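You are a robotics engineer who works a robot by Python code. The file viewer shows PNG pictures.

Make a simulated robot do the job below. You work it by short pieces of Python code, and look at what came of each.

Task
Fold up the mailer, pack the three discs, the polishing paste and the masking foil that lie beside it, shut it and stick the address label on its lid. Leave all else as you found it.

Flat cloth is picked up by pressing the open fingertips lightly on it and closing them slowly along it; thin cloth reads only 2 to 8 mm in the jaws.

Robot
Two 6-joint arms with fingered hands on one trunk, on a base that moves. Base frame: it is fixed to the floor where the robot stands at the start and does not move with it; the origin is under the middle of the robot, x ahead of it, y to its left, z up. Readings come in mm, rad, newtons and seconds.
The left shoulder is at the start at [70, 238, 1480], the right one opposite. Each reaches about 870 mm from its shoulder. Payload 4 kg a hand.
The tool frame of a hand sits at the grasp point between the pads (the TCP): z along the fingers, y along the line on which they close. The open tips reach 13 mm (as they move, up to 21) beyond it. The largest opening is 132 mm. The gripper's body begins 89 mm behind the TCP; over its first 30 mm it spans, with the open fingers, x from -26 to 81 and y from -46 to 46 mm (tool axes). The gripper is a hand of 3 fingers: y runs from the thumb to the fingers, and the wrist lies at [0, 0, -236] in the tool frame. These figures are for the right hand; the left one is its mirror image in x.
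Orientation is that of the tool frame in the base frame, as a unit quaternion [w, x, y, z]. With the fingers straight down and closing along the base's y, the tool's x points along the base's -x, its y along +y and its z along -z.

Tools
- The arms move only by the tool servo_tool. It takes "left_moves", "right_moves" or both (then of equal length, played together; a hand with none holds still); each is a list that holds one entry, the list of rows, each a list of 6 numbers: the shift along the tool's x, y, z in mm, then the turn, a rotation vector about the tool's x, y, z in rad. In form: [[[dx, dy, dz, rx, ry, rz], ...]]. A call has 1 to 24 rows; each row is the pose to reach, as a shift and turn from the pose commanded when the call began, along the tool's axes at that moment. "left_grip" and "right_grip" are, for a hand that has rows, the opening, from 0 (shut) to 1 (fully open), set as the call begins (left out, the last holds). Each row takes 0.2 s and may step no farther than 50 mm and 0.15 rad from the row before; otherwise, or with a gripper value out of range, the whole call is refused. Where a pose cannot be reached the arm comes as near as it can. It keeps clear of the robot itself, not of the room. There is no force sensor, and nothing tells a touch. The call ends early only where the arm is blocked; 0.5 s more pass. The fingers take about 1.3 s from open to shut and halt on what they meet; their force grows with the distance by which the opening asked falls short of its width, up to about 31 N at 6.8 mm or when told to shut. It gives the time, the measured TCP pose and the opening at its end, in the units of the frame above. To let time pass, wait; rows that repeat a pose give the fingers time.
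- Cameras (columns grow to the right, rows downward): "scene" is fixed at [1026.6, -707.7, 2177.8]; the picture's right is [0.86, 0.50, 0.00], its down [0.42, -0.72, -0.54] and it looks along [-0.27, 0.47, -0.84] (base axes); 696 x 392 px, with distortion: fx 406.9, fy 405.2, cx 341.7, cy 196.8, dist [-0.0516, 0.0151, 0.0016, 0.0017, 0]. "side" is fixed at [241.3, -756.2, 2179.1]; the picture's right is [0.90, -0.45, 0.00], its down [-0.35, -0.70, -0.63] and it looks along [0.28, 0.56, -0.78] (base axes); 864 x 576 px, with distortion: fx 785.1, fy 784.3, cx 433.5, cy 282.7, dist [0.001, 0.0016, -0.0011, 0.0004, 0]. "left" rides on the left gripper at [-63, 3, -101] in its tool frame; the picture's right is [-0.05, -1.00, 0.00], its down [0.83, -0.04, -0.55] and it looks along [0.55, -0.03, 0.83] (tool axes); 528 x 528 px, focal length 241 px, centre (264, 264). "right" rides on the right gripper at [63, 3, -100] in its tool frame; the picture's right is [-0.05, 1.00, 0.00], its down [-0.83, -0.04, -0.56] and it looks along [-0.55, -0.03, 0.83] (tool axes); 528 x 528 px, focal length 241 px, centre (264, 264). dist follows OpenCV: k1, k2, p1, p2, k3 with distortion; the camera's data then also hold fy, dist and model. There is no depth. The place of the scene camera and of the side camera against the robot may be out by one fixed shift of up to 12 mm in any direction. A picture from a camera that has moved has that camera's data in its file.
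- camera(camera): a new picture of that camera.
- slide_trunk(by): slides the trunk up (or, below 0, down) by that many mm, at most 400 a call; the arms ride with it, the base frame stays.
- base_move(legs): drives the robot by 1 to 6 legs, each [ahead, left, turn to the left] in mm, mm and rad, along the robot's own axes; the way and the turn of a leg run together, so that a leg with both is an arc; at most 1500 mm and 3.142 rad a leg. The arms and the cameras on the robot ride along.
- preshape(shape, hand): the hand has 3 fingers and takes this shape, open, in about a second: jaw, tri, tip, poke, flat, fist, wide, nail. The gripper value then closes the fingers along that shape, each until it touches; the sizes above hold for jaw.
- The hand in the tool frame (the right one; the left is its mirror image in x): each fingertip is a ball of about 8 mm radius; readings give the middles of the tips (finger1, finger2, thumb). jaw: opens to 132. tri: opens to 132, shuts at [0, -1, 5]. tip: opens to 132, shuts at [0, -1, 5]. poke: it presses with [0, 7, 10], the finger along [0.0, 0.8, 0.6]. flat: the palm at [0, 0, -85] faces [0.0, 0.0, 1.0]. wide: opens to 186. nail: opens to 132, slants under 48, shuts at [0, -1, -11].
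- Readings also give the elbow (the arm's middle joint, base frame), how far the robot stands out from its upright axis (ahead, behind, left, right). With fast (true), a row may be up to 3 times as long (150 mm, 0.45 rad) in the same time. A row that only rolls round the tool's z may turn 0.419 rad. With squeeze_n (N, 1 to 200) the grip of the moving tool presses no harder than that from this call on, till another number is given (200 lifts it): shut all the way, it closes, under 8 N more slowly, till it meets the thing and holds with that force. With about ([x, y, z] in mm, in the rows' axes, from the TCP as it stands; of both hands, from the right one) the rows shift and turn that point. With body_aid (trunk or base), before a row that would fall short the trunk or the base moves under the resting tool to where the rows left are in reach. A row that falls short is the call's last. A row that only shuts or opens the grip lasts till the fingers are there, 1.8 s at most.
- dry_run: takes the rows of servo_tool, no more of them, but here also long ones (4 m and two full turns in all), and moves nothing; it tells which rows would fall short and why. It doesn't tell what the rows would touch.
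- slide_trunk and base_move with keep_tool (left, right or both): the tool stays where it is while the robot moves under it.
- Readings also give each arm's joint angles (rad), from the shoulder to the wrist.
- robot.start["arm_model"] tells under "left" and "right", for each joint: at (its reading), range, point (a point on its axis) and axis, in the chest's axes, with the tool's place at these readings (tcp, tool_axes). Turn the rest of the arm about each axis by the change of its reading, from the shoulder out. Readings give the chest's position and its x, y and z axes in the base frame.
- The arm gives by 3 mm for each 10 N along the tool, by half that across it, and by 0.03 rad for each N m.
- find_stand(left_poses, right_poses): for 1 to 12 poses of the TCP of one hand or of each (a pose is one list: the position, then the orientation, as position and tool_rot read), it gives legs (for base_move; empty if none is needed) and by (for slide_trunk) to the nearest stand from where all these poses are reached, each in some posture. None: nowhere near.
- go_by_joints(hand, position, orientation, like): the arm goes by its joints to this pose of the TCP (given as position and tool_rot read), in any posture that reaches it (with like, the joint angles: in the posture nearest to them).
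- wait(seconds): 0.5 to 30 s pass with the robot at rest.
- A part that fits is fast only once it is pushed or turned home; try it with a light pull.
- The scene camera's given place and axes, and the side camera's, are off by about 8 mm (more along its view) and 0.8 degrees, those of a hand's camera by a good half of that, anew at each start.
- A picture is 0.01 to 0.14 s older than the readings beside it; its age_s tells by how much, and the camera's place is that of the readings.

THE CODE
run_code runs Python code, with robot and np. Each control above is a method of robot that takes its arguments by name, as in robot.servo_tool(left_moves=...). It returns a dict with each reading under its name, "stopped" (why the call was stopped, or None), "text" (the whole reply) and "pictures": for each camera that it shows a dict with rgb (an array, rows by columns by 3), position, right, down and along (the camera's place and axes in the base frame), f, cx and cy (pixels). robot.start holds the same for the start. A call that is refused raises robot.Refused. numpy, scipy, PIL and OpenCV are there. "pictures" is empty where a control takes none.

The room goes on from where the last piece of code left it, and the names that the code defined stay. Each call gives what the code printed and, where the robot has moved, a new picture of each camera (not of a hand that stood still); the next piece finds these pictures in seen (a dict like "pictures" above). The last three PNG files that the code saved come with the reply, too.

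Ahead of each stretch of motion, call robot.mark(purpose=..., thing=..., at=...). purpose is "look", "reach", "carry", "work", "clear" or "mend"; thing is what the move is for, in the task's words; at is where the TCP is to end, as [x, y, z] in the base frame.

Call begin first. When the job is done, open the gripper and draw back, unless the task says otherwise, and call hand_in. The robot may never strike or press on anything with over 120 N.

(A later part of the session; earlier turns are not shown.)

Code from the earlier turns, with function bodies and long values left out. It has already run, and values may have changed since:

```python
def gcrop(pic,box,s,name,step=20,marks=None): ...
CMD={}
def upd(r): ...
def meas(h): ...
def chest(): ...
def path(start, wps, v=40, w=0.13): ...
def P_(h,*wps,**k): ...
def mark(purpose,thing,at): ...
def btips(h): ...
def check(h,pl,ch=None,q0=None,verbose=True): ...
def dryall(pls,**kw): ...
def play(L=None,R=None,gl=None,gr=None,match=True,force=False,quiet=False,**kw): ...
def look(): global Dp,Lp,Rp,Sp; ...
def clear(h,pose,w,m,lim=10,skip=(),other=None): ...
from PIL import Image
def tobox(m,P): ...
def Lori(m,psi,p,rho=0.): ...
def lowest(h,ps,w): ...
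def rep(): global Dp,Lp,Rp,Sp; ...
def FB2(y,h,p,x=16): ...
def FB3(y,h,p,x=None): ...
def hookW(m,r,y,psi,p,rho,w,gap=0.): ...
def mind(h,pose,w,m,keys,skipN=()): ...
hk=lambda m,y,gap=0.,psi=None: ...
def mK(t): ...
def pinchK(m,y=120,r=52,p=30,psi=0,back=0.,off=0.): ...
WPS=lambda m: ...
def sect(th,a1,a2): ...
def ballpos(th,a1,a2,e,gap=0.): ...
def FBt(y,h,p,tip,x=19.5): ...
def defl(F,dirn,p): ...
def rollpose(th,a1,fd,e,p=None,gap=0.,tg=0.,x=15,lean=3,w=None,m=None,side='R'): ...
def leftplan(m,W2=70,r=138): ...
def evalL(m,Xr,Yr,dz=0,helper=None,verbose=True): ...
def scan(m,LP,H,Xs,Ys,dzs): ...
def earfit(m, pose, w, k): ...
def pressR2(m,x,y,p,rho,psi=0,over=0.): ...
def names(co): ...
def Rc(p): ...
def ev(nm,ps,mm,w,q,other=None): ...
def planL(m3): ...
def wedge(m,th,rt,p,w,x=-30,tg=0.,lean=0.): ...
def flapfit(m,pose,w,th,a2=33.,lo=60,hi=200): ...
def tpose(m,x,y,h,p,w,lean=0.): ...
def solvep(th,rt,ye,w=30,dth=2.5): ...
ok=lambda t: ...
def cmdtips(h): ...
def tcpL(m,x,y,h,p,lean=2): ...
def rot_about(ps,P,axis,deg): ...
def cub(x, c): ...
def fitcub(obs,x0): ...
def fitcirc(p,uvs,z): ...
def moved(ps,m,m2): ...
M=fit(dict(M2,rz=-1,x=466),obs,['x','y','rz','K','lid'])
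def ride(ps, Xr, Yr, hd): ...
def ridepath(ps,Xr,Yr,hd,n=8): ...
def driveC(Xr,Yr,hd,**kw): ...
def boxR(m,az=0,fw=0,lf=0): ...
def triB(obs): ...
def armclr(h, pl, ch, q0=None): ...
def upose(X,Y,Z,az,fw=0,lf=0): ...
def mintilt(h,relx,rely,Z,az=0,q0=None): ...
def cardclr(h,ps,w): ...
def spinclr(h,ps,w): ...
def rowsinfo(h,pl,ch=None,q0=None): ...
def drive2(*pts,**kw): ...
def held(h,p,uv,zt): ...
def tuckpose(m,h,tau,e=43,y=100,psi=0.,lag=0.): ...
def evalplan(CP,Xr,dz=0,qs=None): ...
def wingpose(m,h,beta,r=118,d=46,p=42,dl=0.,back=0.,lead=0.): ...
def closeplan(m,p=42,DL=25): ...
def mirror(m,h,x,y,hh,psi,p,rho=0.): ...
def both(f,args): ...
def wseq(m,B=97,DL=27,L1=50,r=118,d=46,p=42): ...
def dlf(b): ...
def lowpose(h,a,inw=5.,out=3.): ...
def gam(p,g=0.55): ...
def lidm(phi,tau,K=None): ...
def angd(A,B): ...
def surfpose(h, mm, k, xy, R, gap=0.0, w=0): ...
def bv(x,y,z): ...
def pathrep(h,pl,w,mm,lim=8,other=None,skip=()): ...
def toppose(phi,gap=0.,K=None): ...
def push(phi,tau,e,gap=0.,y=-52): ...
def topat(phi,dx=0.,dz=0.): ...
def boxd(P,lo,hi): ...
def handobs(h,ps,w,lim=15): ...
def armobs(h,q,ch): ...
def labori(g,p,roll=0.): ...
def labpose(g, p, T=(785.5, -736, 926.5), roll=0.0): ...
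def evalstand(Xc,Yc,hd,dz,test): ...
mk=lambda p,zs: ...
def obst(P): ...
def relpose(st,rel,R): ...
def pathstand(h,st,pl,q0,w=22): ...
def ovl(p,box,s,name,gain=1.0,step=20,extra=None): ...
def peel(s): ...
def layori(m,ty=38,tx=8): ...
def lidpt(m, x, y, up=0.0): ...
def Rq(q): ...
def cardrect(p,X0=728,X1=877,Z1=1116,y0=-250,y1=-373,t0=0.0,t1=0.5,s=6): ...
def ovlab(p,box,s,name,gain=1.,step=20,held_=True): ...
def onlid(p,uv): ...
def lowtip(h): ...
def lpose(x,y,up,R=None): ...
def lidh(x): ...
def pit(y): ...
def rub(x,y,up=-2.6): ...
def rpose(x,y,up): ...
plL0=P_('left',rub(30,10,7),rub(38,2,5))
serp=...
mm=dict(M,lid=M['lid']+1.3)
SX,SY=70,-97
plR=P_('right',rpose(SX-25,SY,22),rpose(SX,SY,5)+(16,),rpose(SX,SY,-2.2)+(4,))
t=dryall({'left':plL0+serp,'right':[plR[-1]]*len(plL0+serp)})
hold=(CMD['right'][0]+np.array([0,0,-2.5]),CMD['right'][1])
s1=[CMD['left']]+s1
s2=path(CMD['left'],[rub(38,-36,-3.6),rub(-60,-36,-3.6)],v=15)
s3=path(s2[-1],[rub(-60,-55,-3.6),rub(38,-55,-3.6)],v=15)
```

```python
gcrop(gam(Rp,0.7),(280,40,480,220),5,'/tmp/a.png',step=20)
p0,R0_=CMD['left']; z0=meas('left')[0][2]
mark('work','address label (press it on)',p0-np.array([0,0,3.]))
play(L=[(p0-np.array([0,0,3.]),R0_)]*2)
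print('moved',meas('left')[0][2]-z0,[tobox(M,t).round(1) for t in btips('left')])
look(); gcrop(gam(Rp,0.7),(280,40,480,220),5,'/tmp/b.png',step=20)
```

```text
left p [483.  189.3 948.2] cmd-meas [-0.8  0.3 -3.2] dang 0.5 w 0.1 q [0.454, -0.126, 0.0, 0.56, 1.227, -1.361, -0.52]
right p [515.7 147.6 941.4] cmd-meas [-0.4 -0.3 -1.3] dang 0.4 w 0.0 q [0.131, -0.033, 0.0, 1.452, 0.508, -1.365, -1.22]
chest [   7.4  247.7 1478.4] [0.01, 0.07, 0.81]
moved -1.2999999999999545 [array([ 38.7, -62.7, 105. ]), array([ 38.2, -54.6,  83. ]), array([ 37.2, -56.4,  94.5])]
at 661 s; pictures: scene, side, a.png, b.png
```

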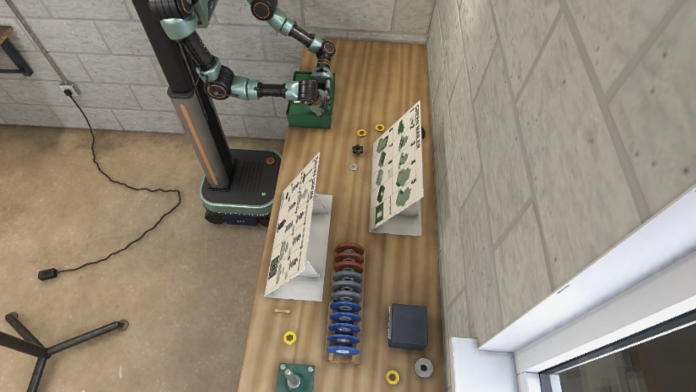

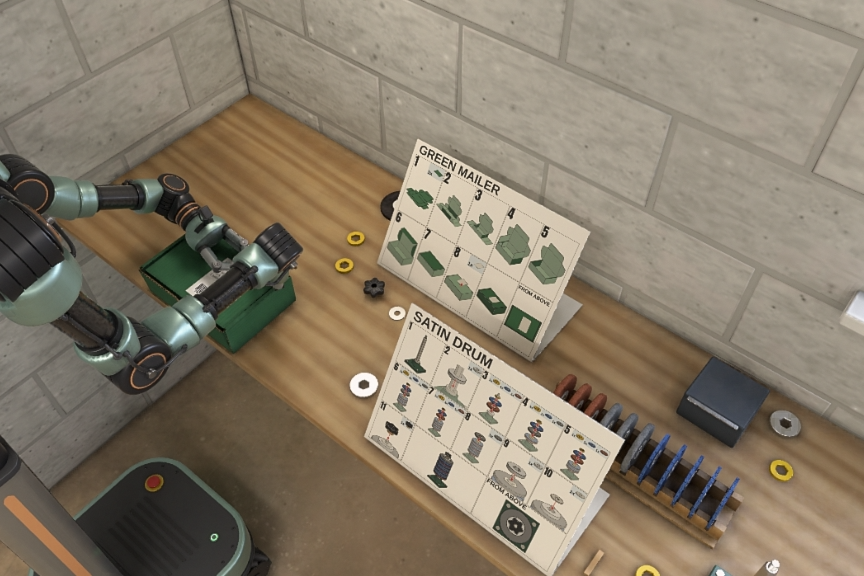

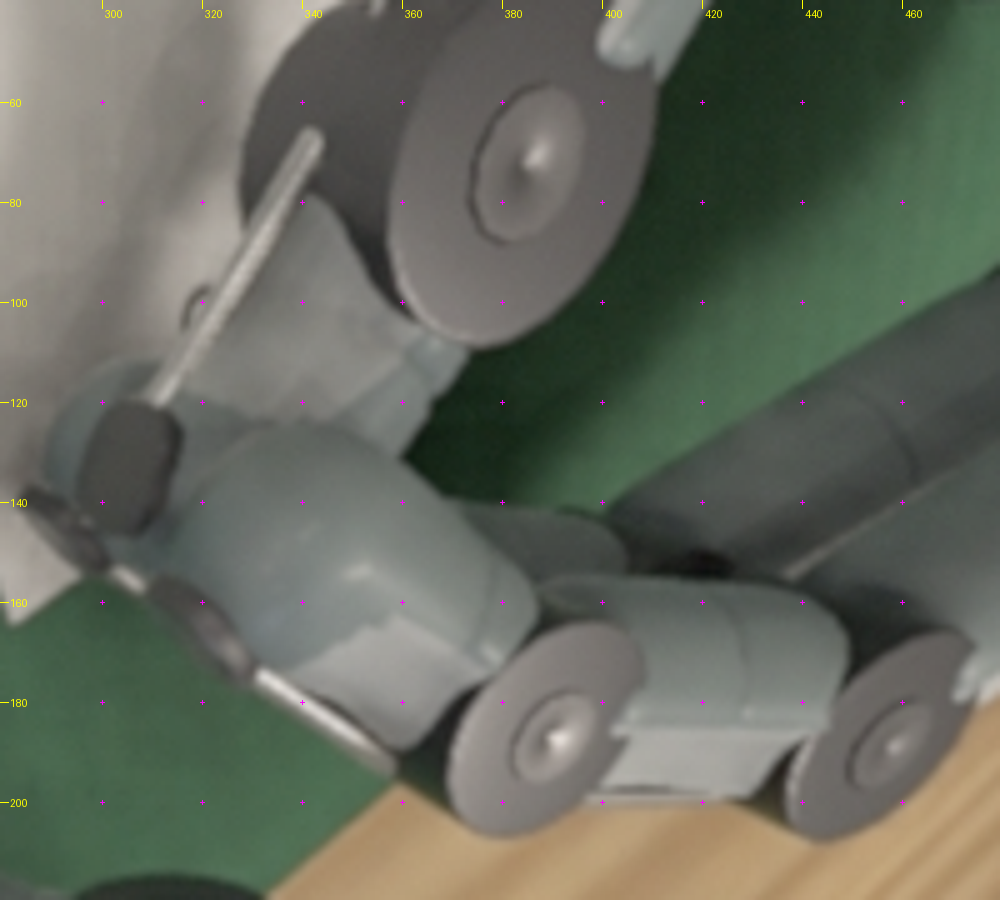

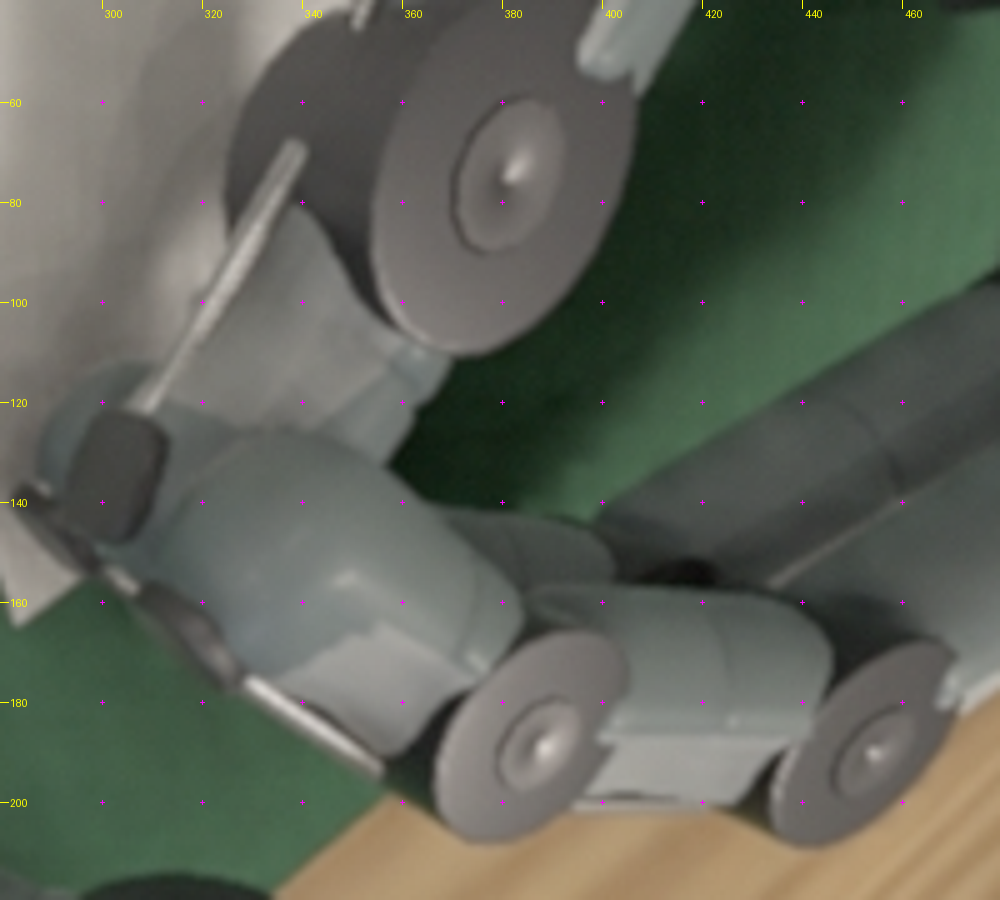

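```python
UP=-5.8
s4=path(CMD['left'],[rub(38,-36,UP)],v=7)
hold=(CMD['right'][0]+np.array([0,0,-1.5]),CMD['right'][1])
before=[onlid(Lp,uv) for uv in ((433,265.5),(515,408),(240.5,410))]
mark('work','address label (rub it down)',s4[-1][0])
play(L=s4,R=[hold]*len(s4))
look()
ovlab(Lp,(130,100,500,420),2.8,'/tmp/a.png',held_=False)
gcrop(Rp,(180,0,480,220),3,'/tmp/b.png',step=20)
print([tobox(M,t).round(1) for t in btips('left')],[tobox(M,t).round(1) for t in btips('right')])
```

```text
left p [482.1 205.5 950.1] cmd-meas [ 0.2  2.  -4.4] dang 0.7 w 0.1 q [0.337, -0.117, 0.0, 0.82, 1.129, -1.365, -0.368]
right p [515.6 147.4 941.2] cmd-meas [-0.3 -0.2 -2.6] dang 0.4 w 0.0 q [0.133, -0.031, 0.0, 1.449, 0.511, -1.363, -1.222]
chest [   5.7  245.5 1479.9] [0.02, 0.04, 0.8]
[array([ 38. , -47.3, 106.2]), array([ 38.2, -37.8,  84.9]), array([ 36.3, -40.2,  96.3])] [array([ 61. , -86.3,  86.1]), array([ 83.6, -96.3,  85.6]), array([ 70.1, -97.4,  85.8])]
at 663 s; pictures: scene, left, side, a.png, b.png
```

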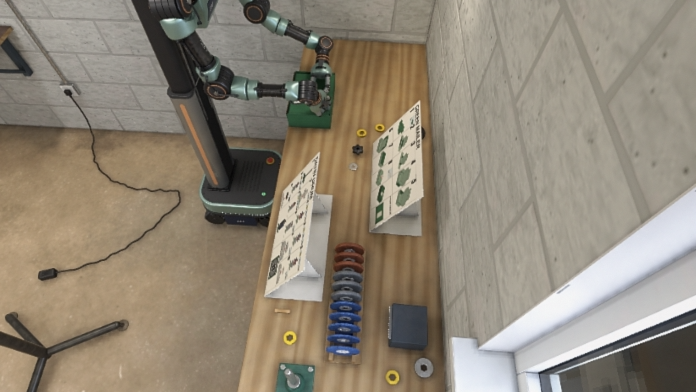

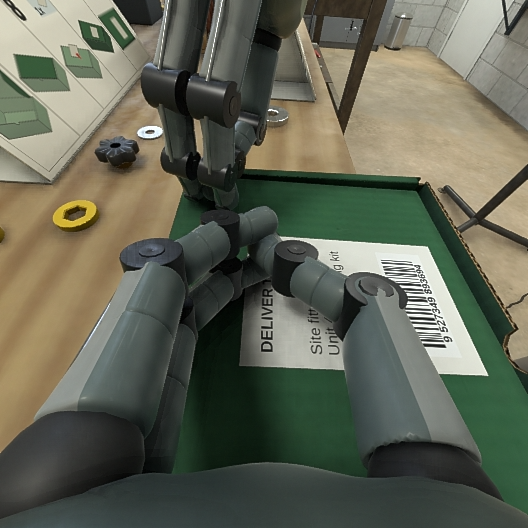

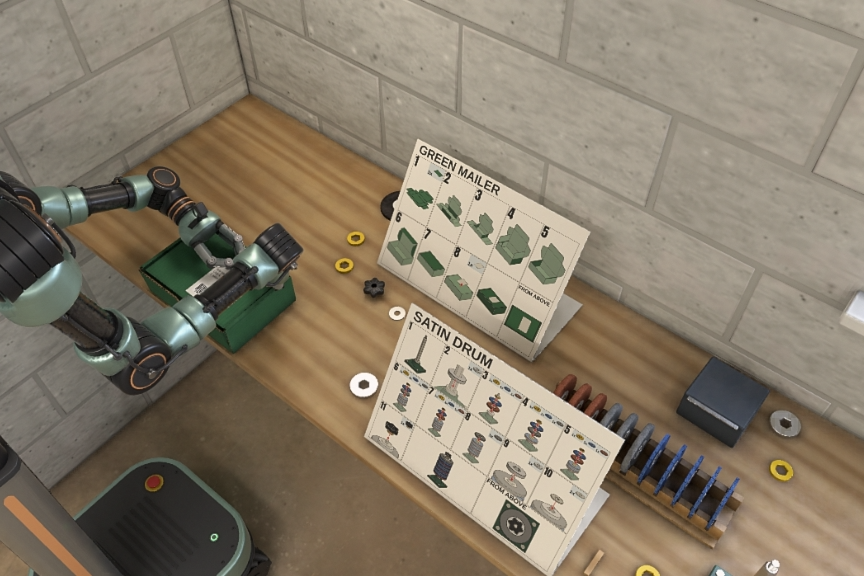

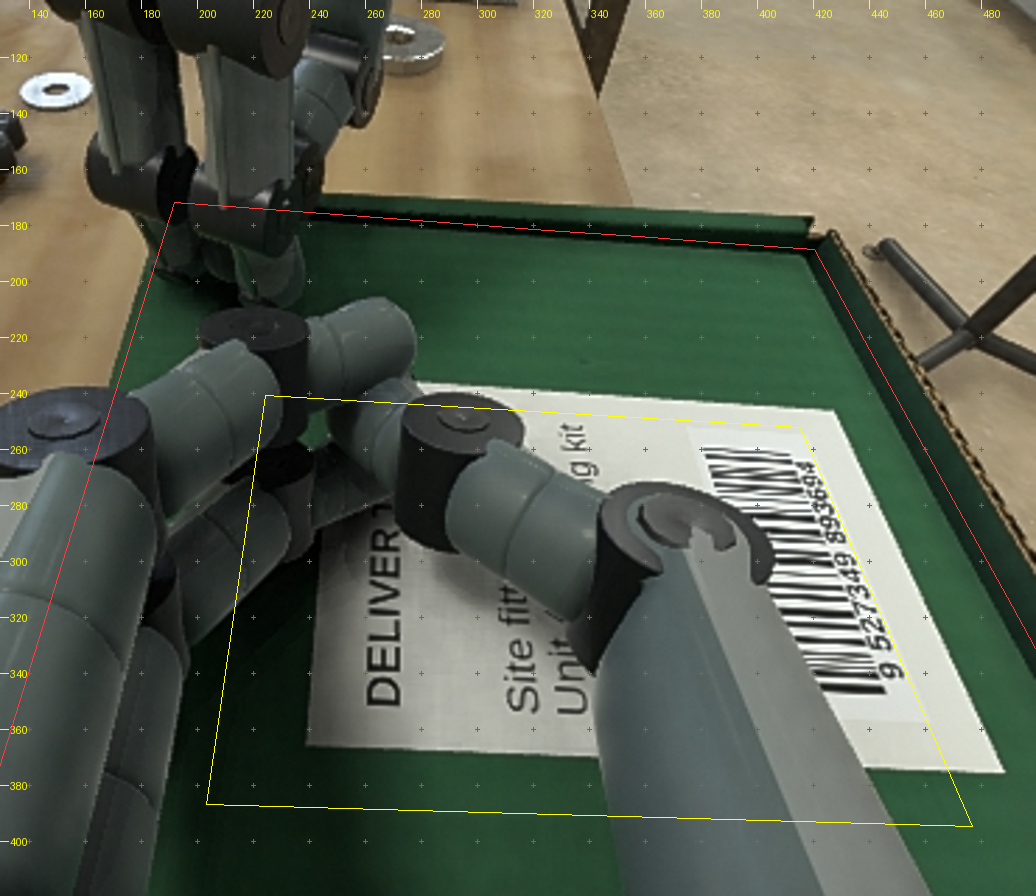

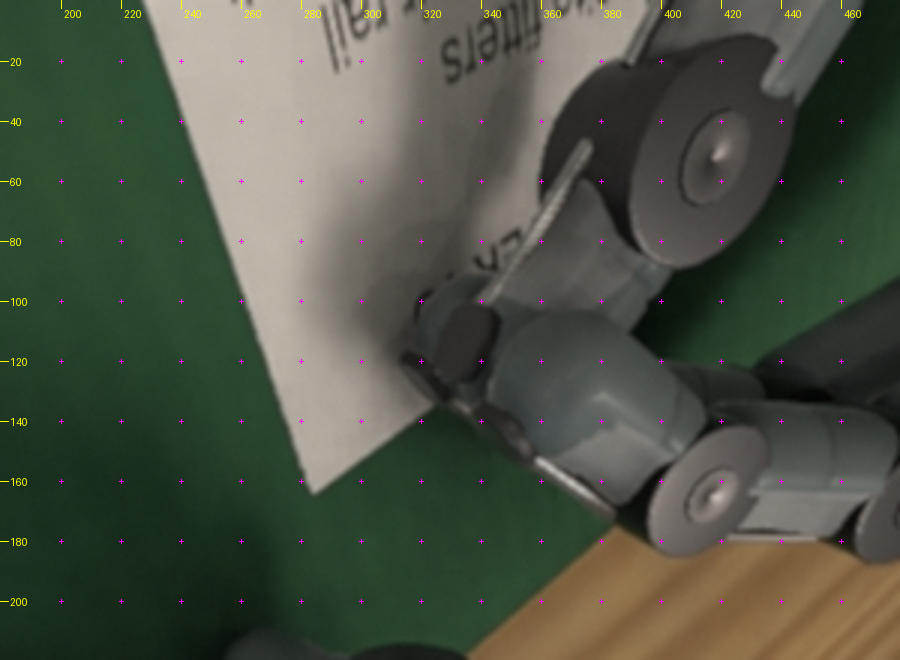

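```python
UP=-5.3
s5=path(CMD['left'],[rub(15,-51,UP-0.6),rub(-60,-51,UP-0.6),rub(-60,-26,UP),rub(38,-26,UP),rub(38,0,UP+0.8),rub(-60,0,UP+0.8)],v=16)
print(len(s5))
mark('work','address label (rub it down)',s5[-1][0])
play(L=s5)
look()
ovlab(Lp,(60,60,430,380),2.8,'/tmp/a.png',held_=False)
print([tobox(M,t).round(1) for t in btips('left')],[tobox(M,t).round(1) for t in btips('right')])
```

```text
25
left p [385.  241.6 946.7] cmd-meas [-0.5 -0.1 -4.5] dang 0.7 w 0.1 q [-0.108, -0.12, 0.0, 1.482, 0.927, -1.415, -0.145]
right p [515.7 147.5 941.5] cmd-meas [-0.3 -0.3 -2.9] dang 0.3 w 0.0 q [0.133, -0.031, 0.0, 1.45, 0.51, -1.363, -1.22]
chest [   5.5  245.8 1479.9] [0.01, 0.03, 0.81]
[array([-58.5, -12.6, 101.3]), array([-59.7,   0. ,  81.9]), array([-59.4,  -3.6,  93.2])] [array([ 61. , -86.2,  86.4]), array([ 83.5, -95. ,  85.9]), array([ 70.1, -97.3,  86.1])]
at 670 s; pictures: scene, left, side, a.png
```

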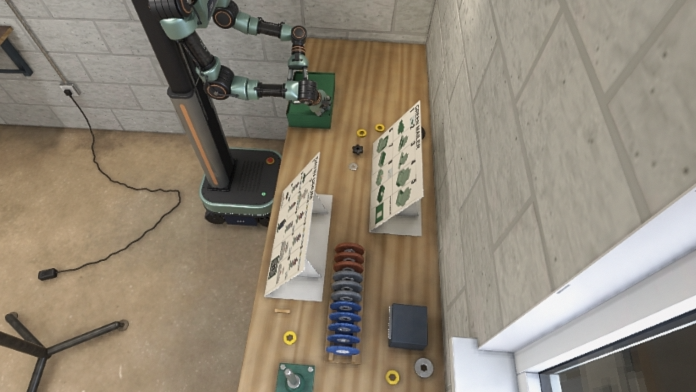

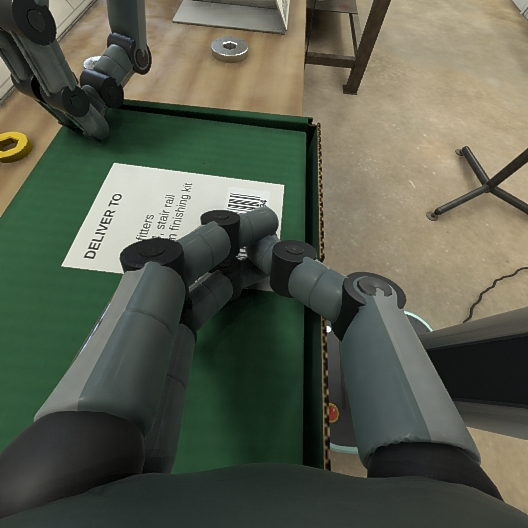

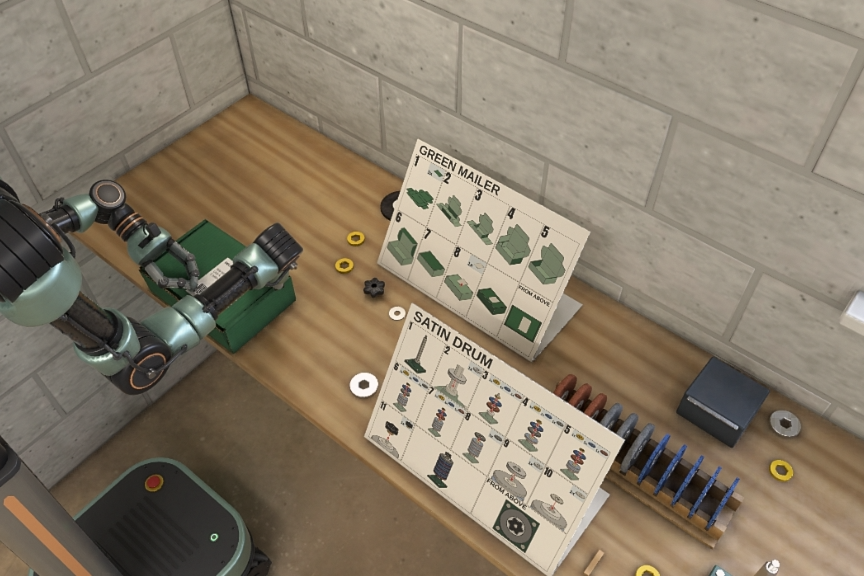

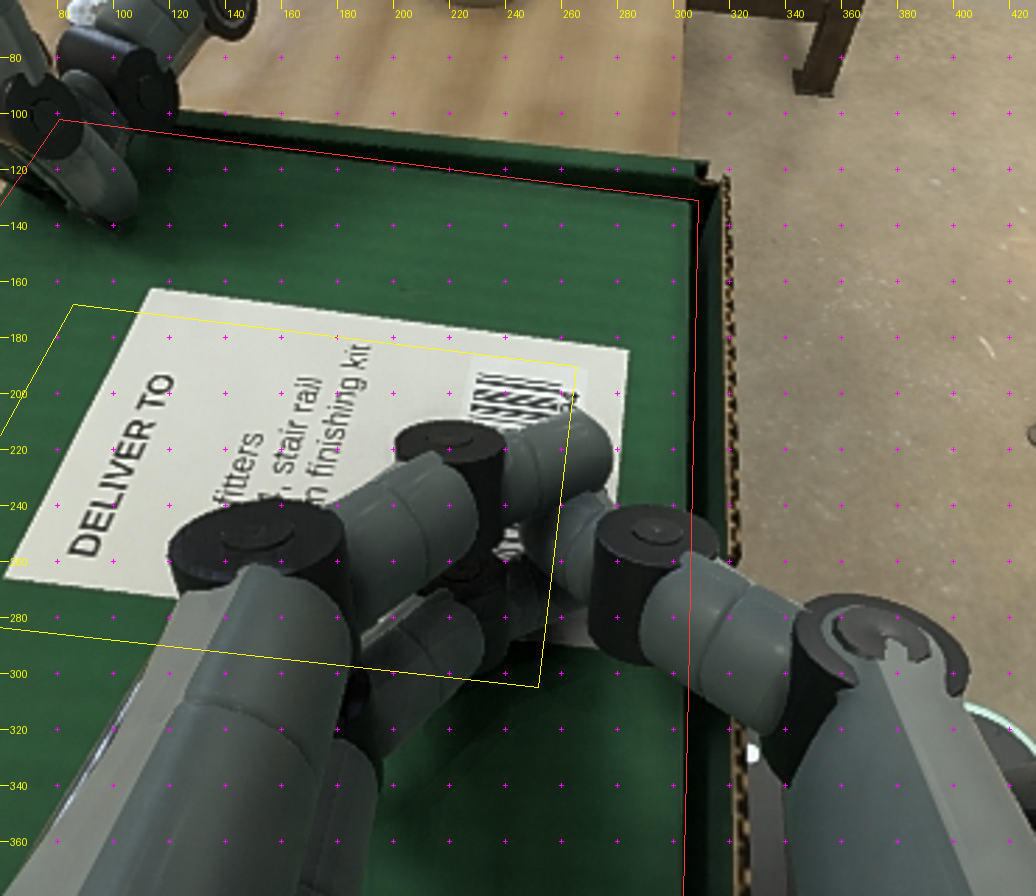

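```python
pL,RL_=CMD['left']; pR,RR_=CMD['right']
upL=(pL+np.array([0,6,30.]),RL_); upR=(pR+np.array([-4,-6,30.]),RR_)
eL=(np.array([372,345,1085.]),Lori(M,8,40)); eR=(np.array([420,95,1090.]),labori(22,45))
plL=path(upL,[eL],v=35); plR=path(upR,[eR],v=35)
check('left',[upL]+plL); check('right',[upR]+plR)
print([clear('left',ps,70,M,lim=12) for ps in plL],[clear('right',ps,70,M,lim=12) for ps in plR],armclr('right',plR,chest())[0])
mark('clear','mailer',eL[0])
play(L=P_('left',upL,v=16),R=P_('right',upR,v=16),quiet=True)
play(L=plL,R=plR,gl=0.6,gr=0.6,squeeze_n=200)
look()
gcrop(gam(Dp,0.8),(110,190,330,380),4.5,'/tmp/a.png',step=20)
gcrop(gam(Sp,0.8),(270,50,360,145),9,'/tmp/b.png',step=10)
```

```text
left n 6 ikerr 0.0 margin 0.28 self 0.03 |j6|>1.47 jump 0.12 armYmax 615 armZmin 1041 q [-0.18, 0.18, 0.0, 2.08, 1.04, -1.62, 0.38]
right n 6 ikerr 0.0 margin 0.38 self 0.13 |j6|>1.40 jump 0.14 armYmax 89 armZmin 1097 q [-0.18, 0.41, 0.0, 2.1, 1.05, -1.4, -0.91]
[[], [], [], [], []] [[], [], [], [], []] 196.8601834030539
left p [ 373.4  344.6 1085.4] cmd-meas [-1.4  0.4 -0.4] dang 0.5 w 77.8 q [-0.194, 0.192, 0.0, 2.091, 1.049, -1.613, 0.38]
right p [ 419.4   97.4 1090.5] cmd-meas [ 0.6 -2.4 -0.5] dang 0.2 w 77.5 q [-0.197, 0.41, 0.0, 2.128, 1.045, -1.395, -0.901]
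chest [   6.4  246.7 1480. ] [0.02, 0.05, 0.81]
at 674 s; pictures: scene, right, left, side, a.png, b.png
```

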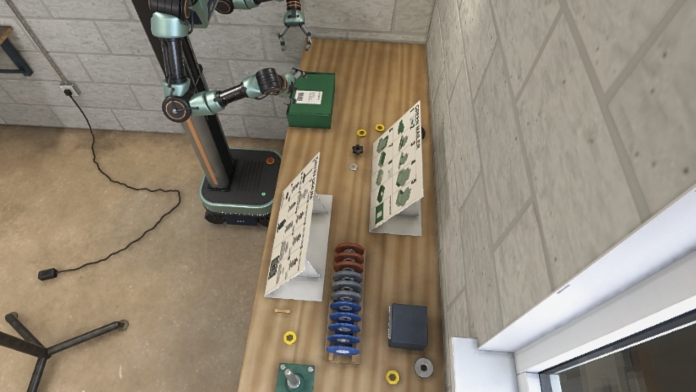

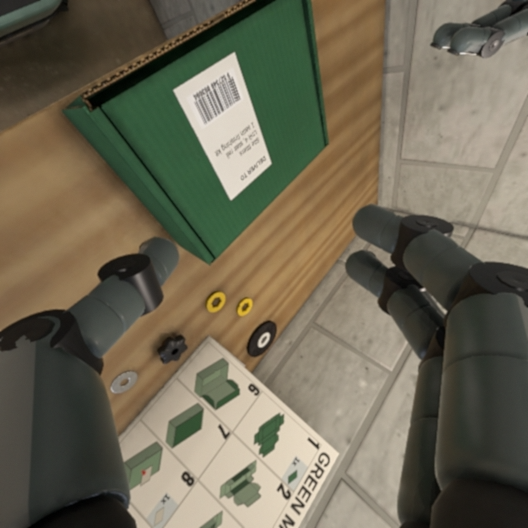

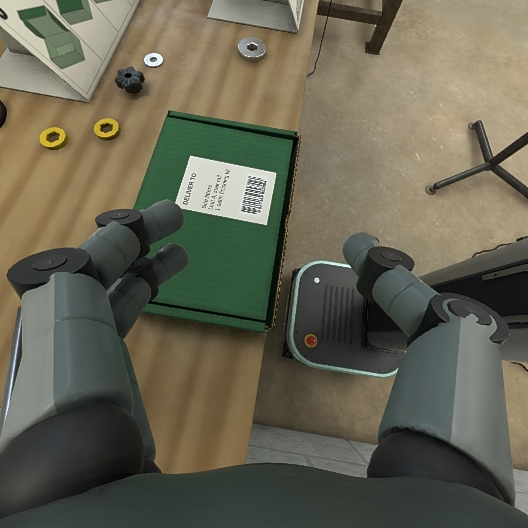

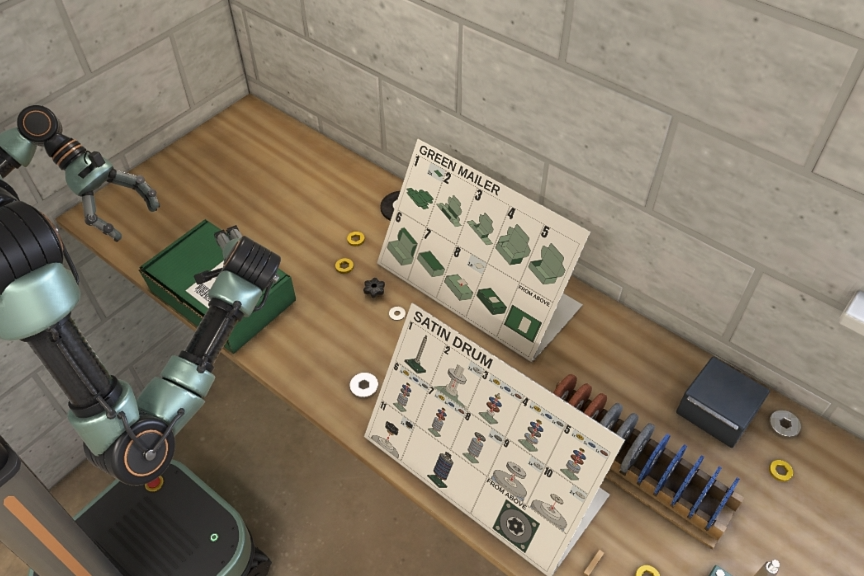

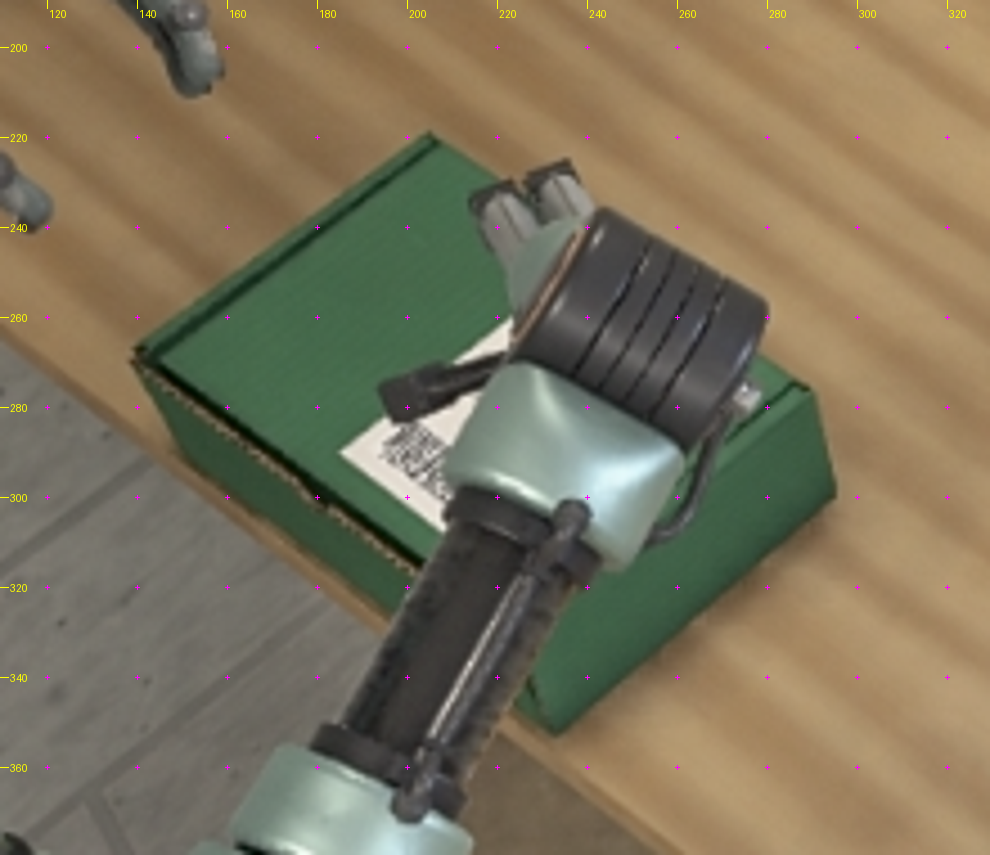

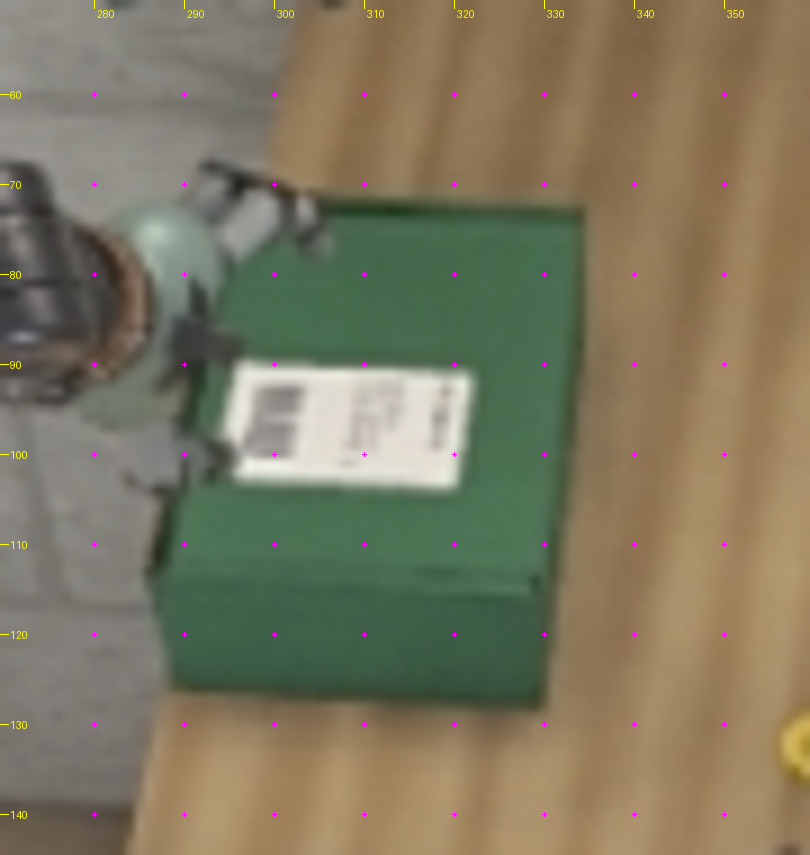

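```python
L1=Lp['rgb'].copy()
r=robot.wait(seconds=5); upd(r); look()
s0=robot.start['pictures']
print('change at the mailer',np.abs(Lp['rgb'].astype(int)-L1)[110:330,140:300].mean().round(2))
Image.fromarray(np.vstack([s0['side']['rgb'],Dp['rgb']])).save('/tmp/a.png')
Image.fromarray(np.vstack([s0['scene']['rgb'],Sp['rgb']])).resize((1044,1176)).save('/tmp/b.png')
gcrop(gam(Lp,0.75),(120,90,330,350),4,'/tmp/c.png',step=0)
```

```text
change at the mailer 5.48
at 679 s; pictures: scene, side, a.png, b.png, c.png
```

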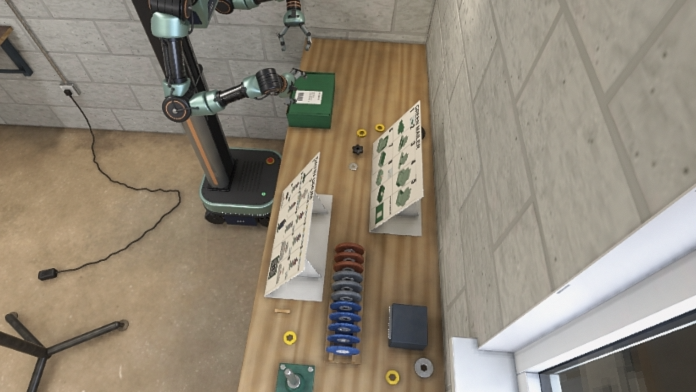

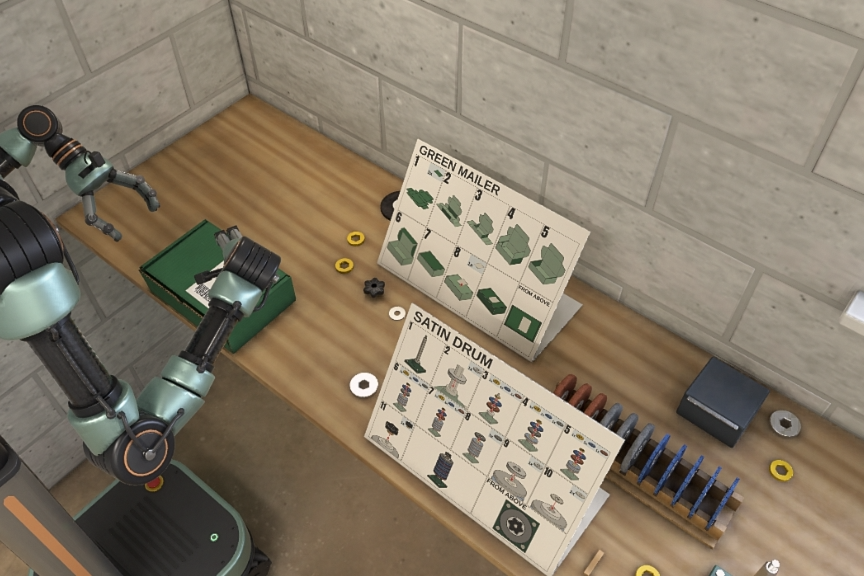

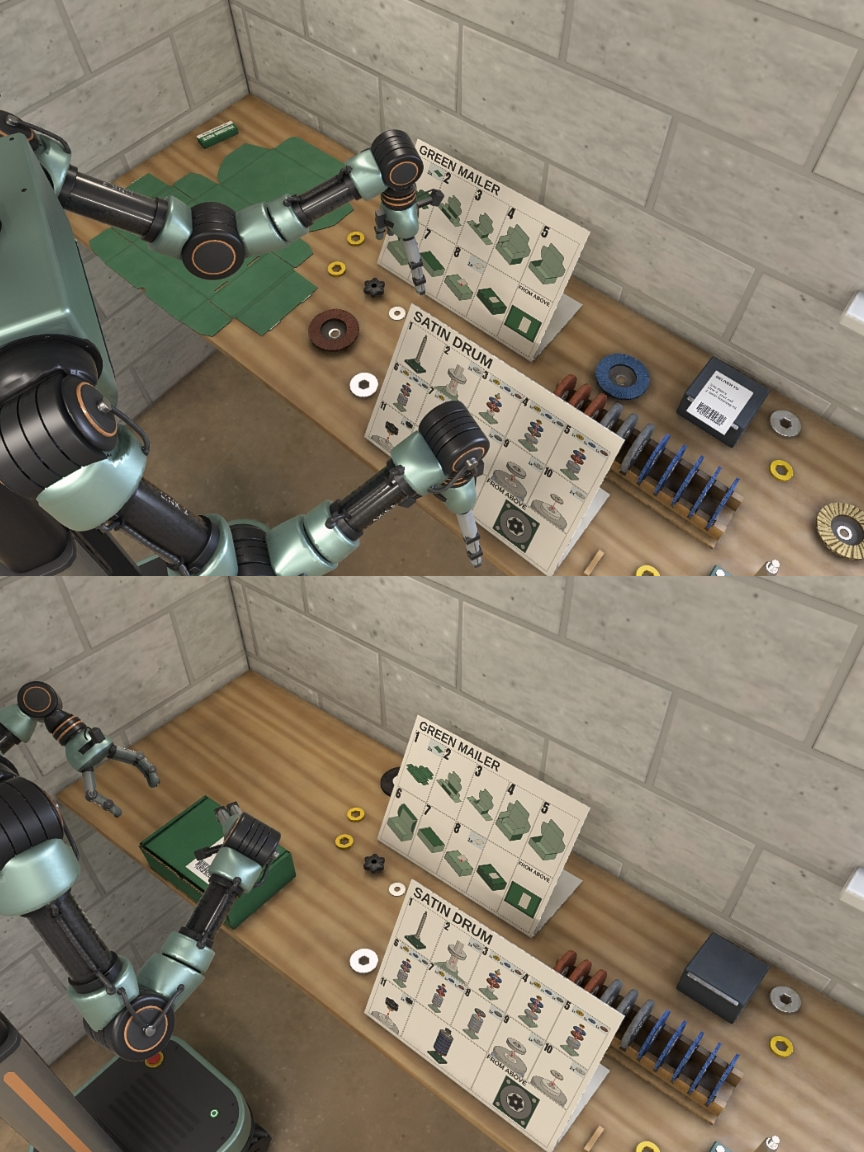

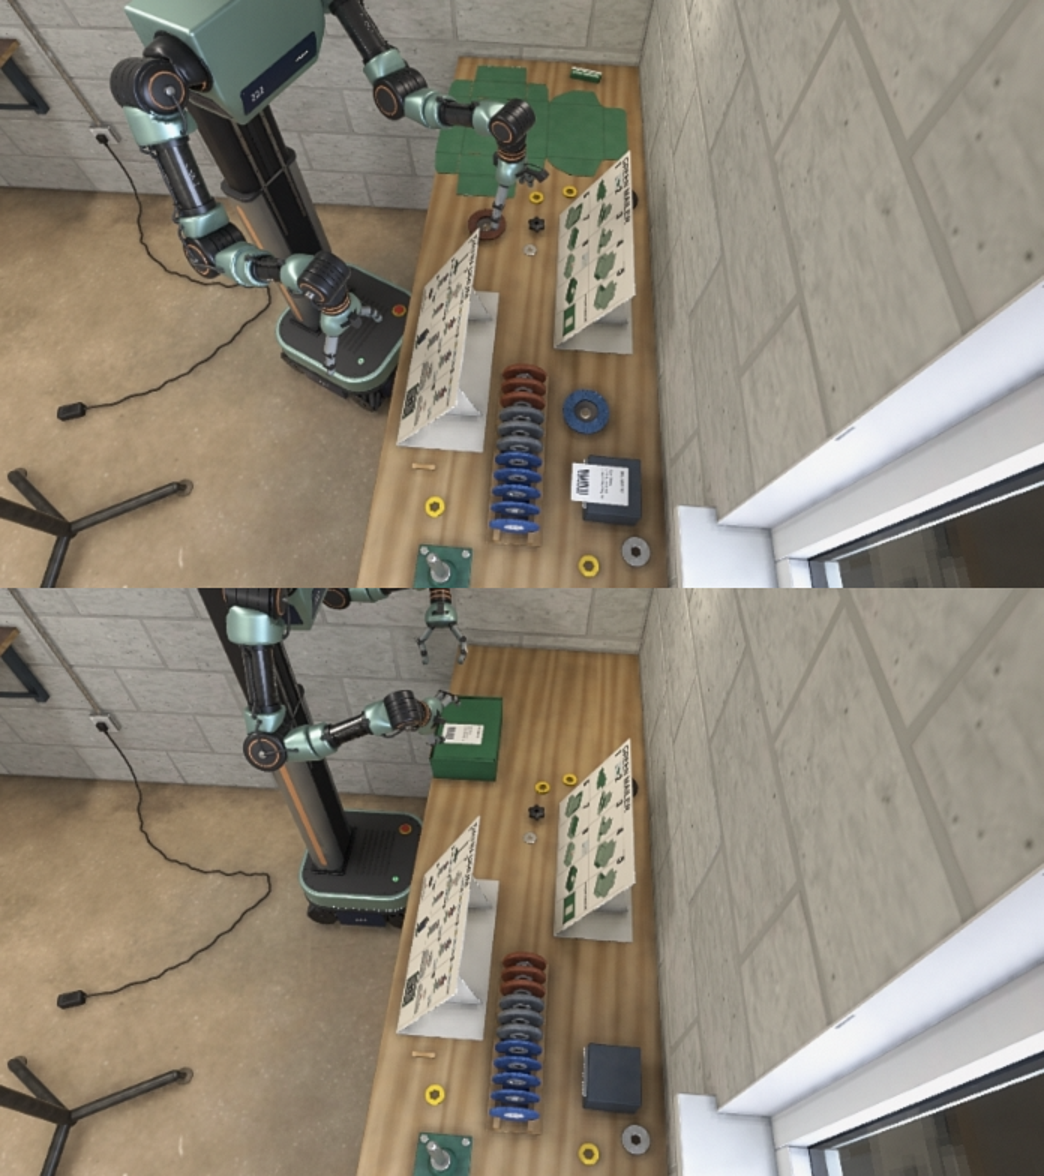

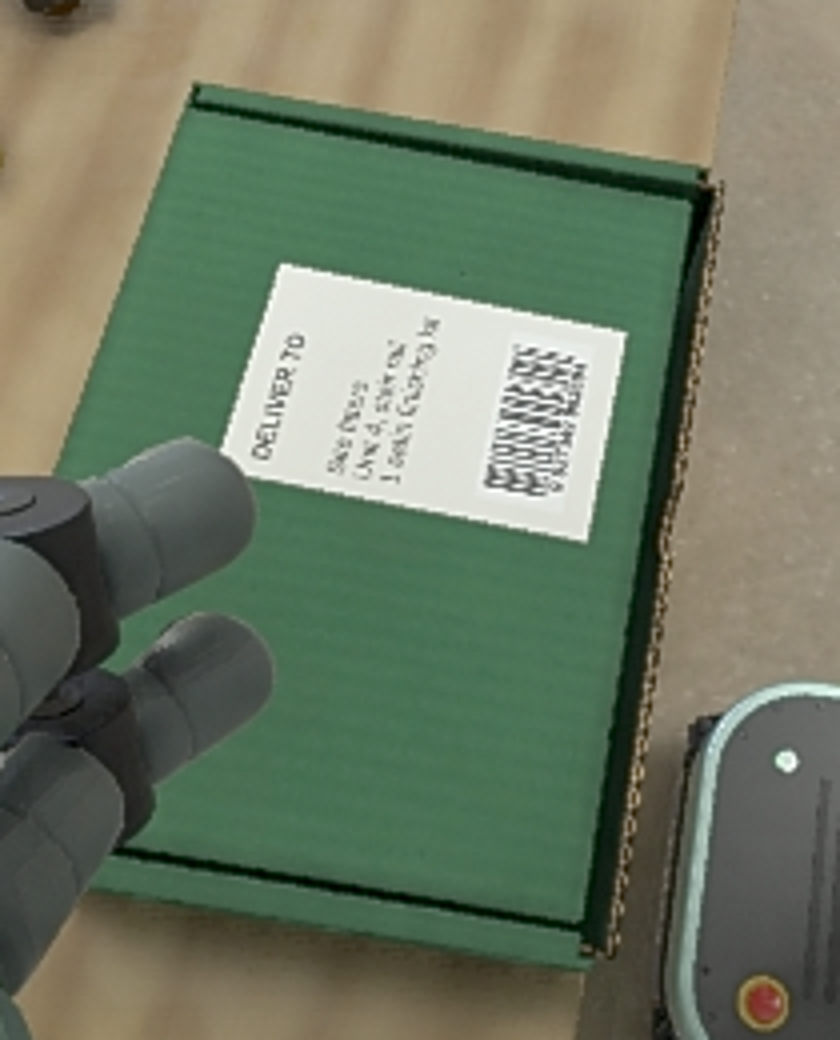

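Request:
hand_in()

```text
Handed in.
```

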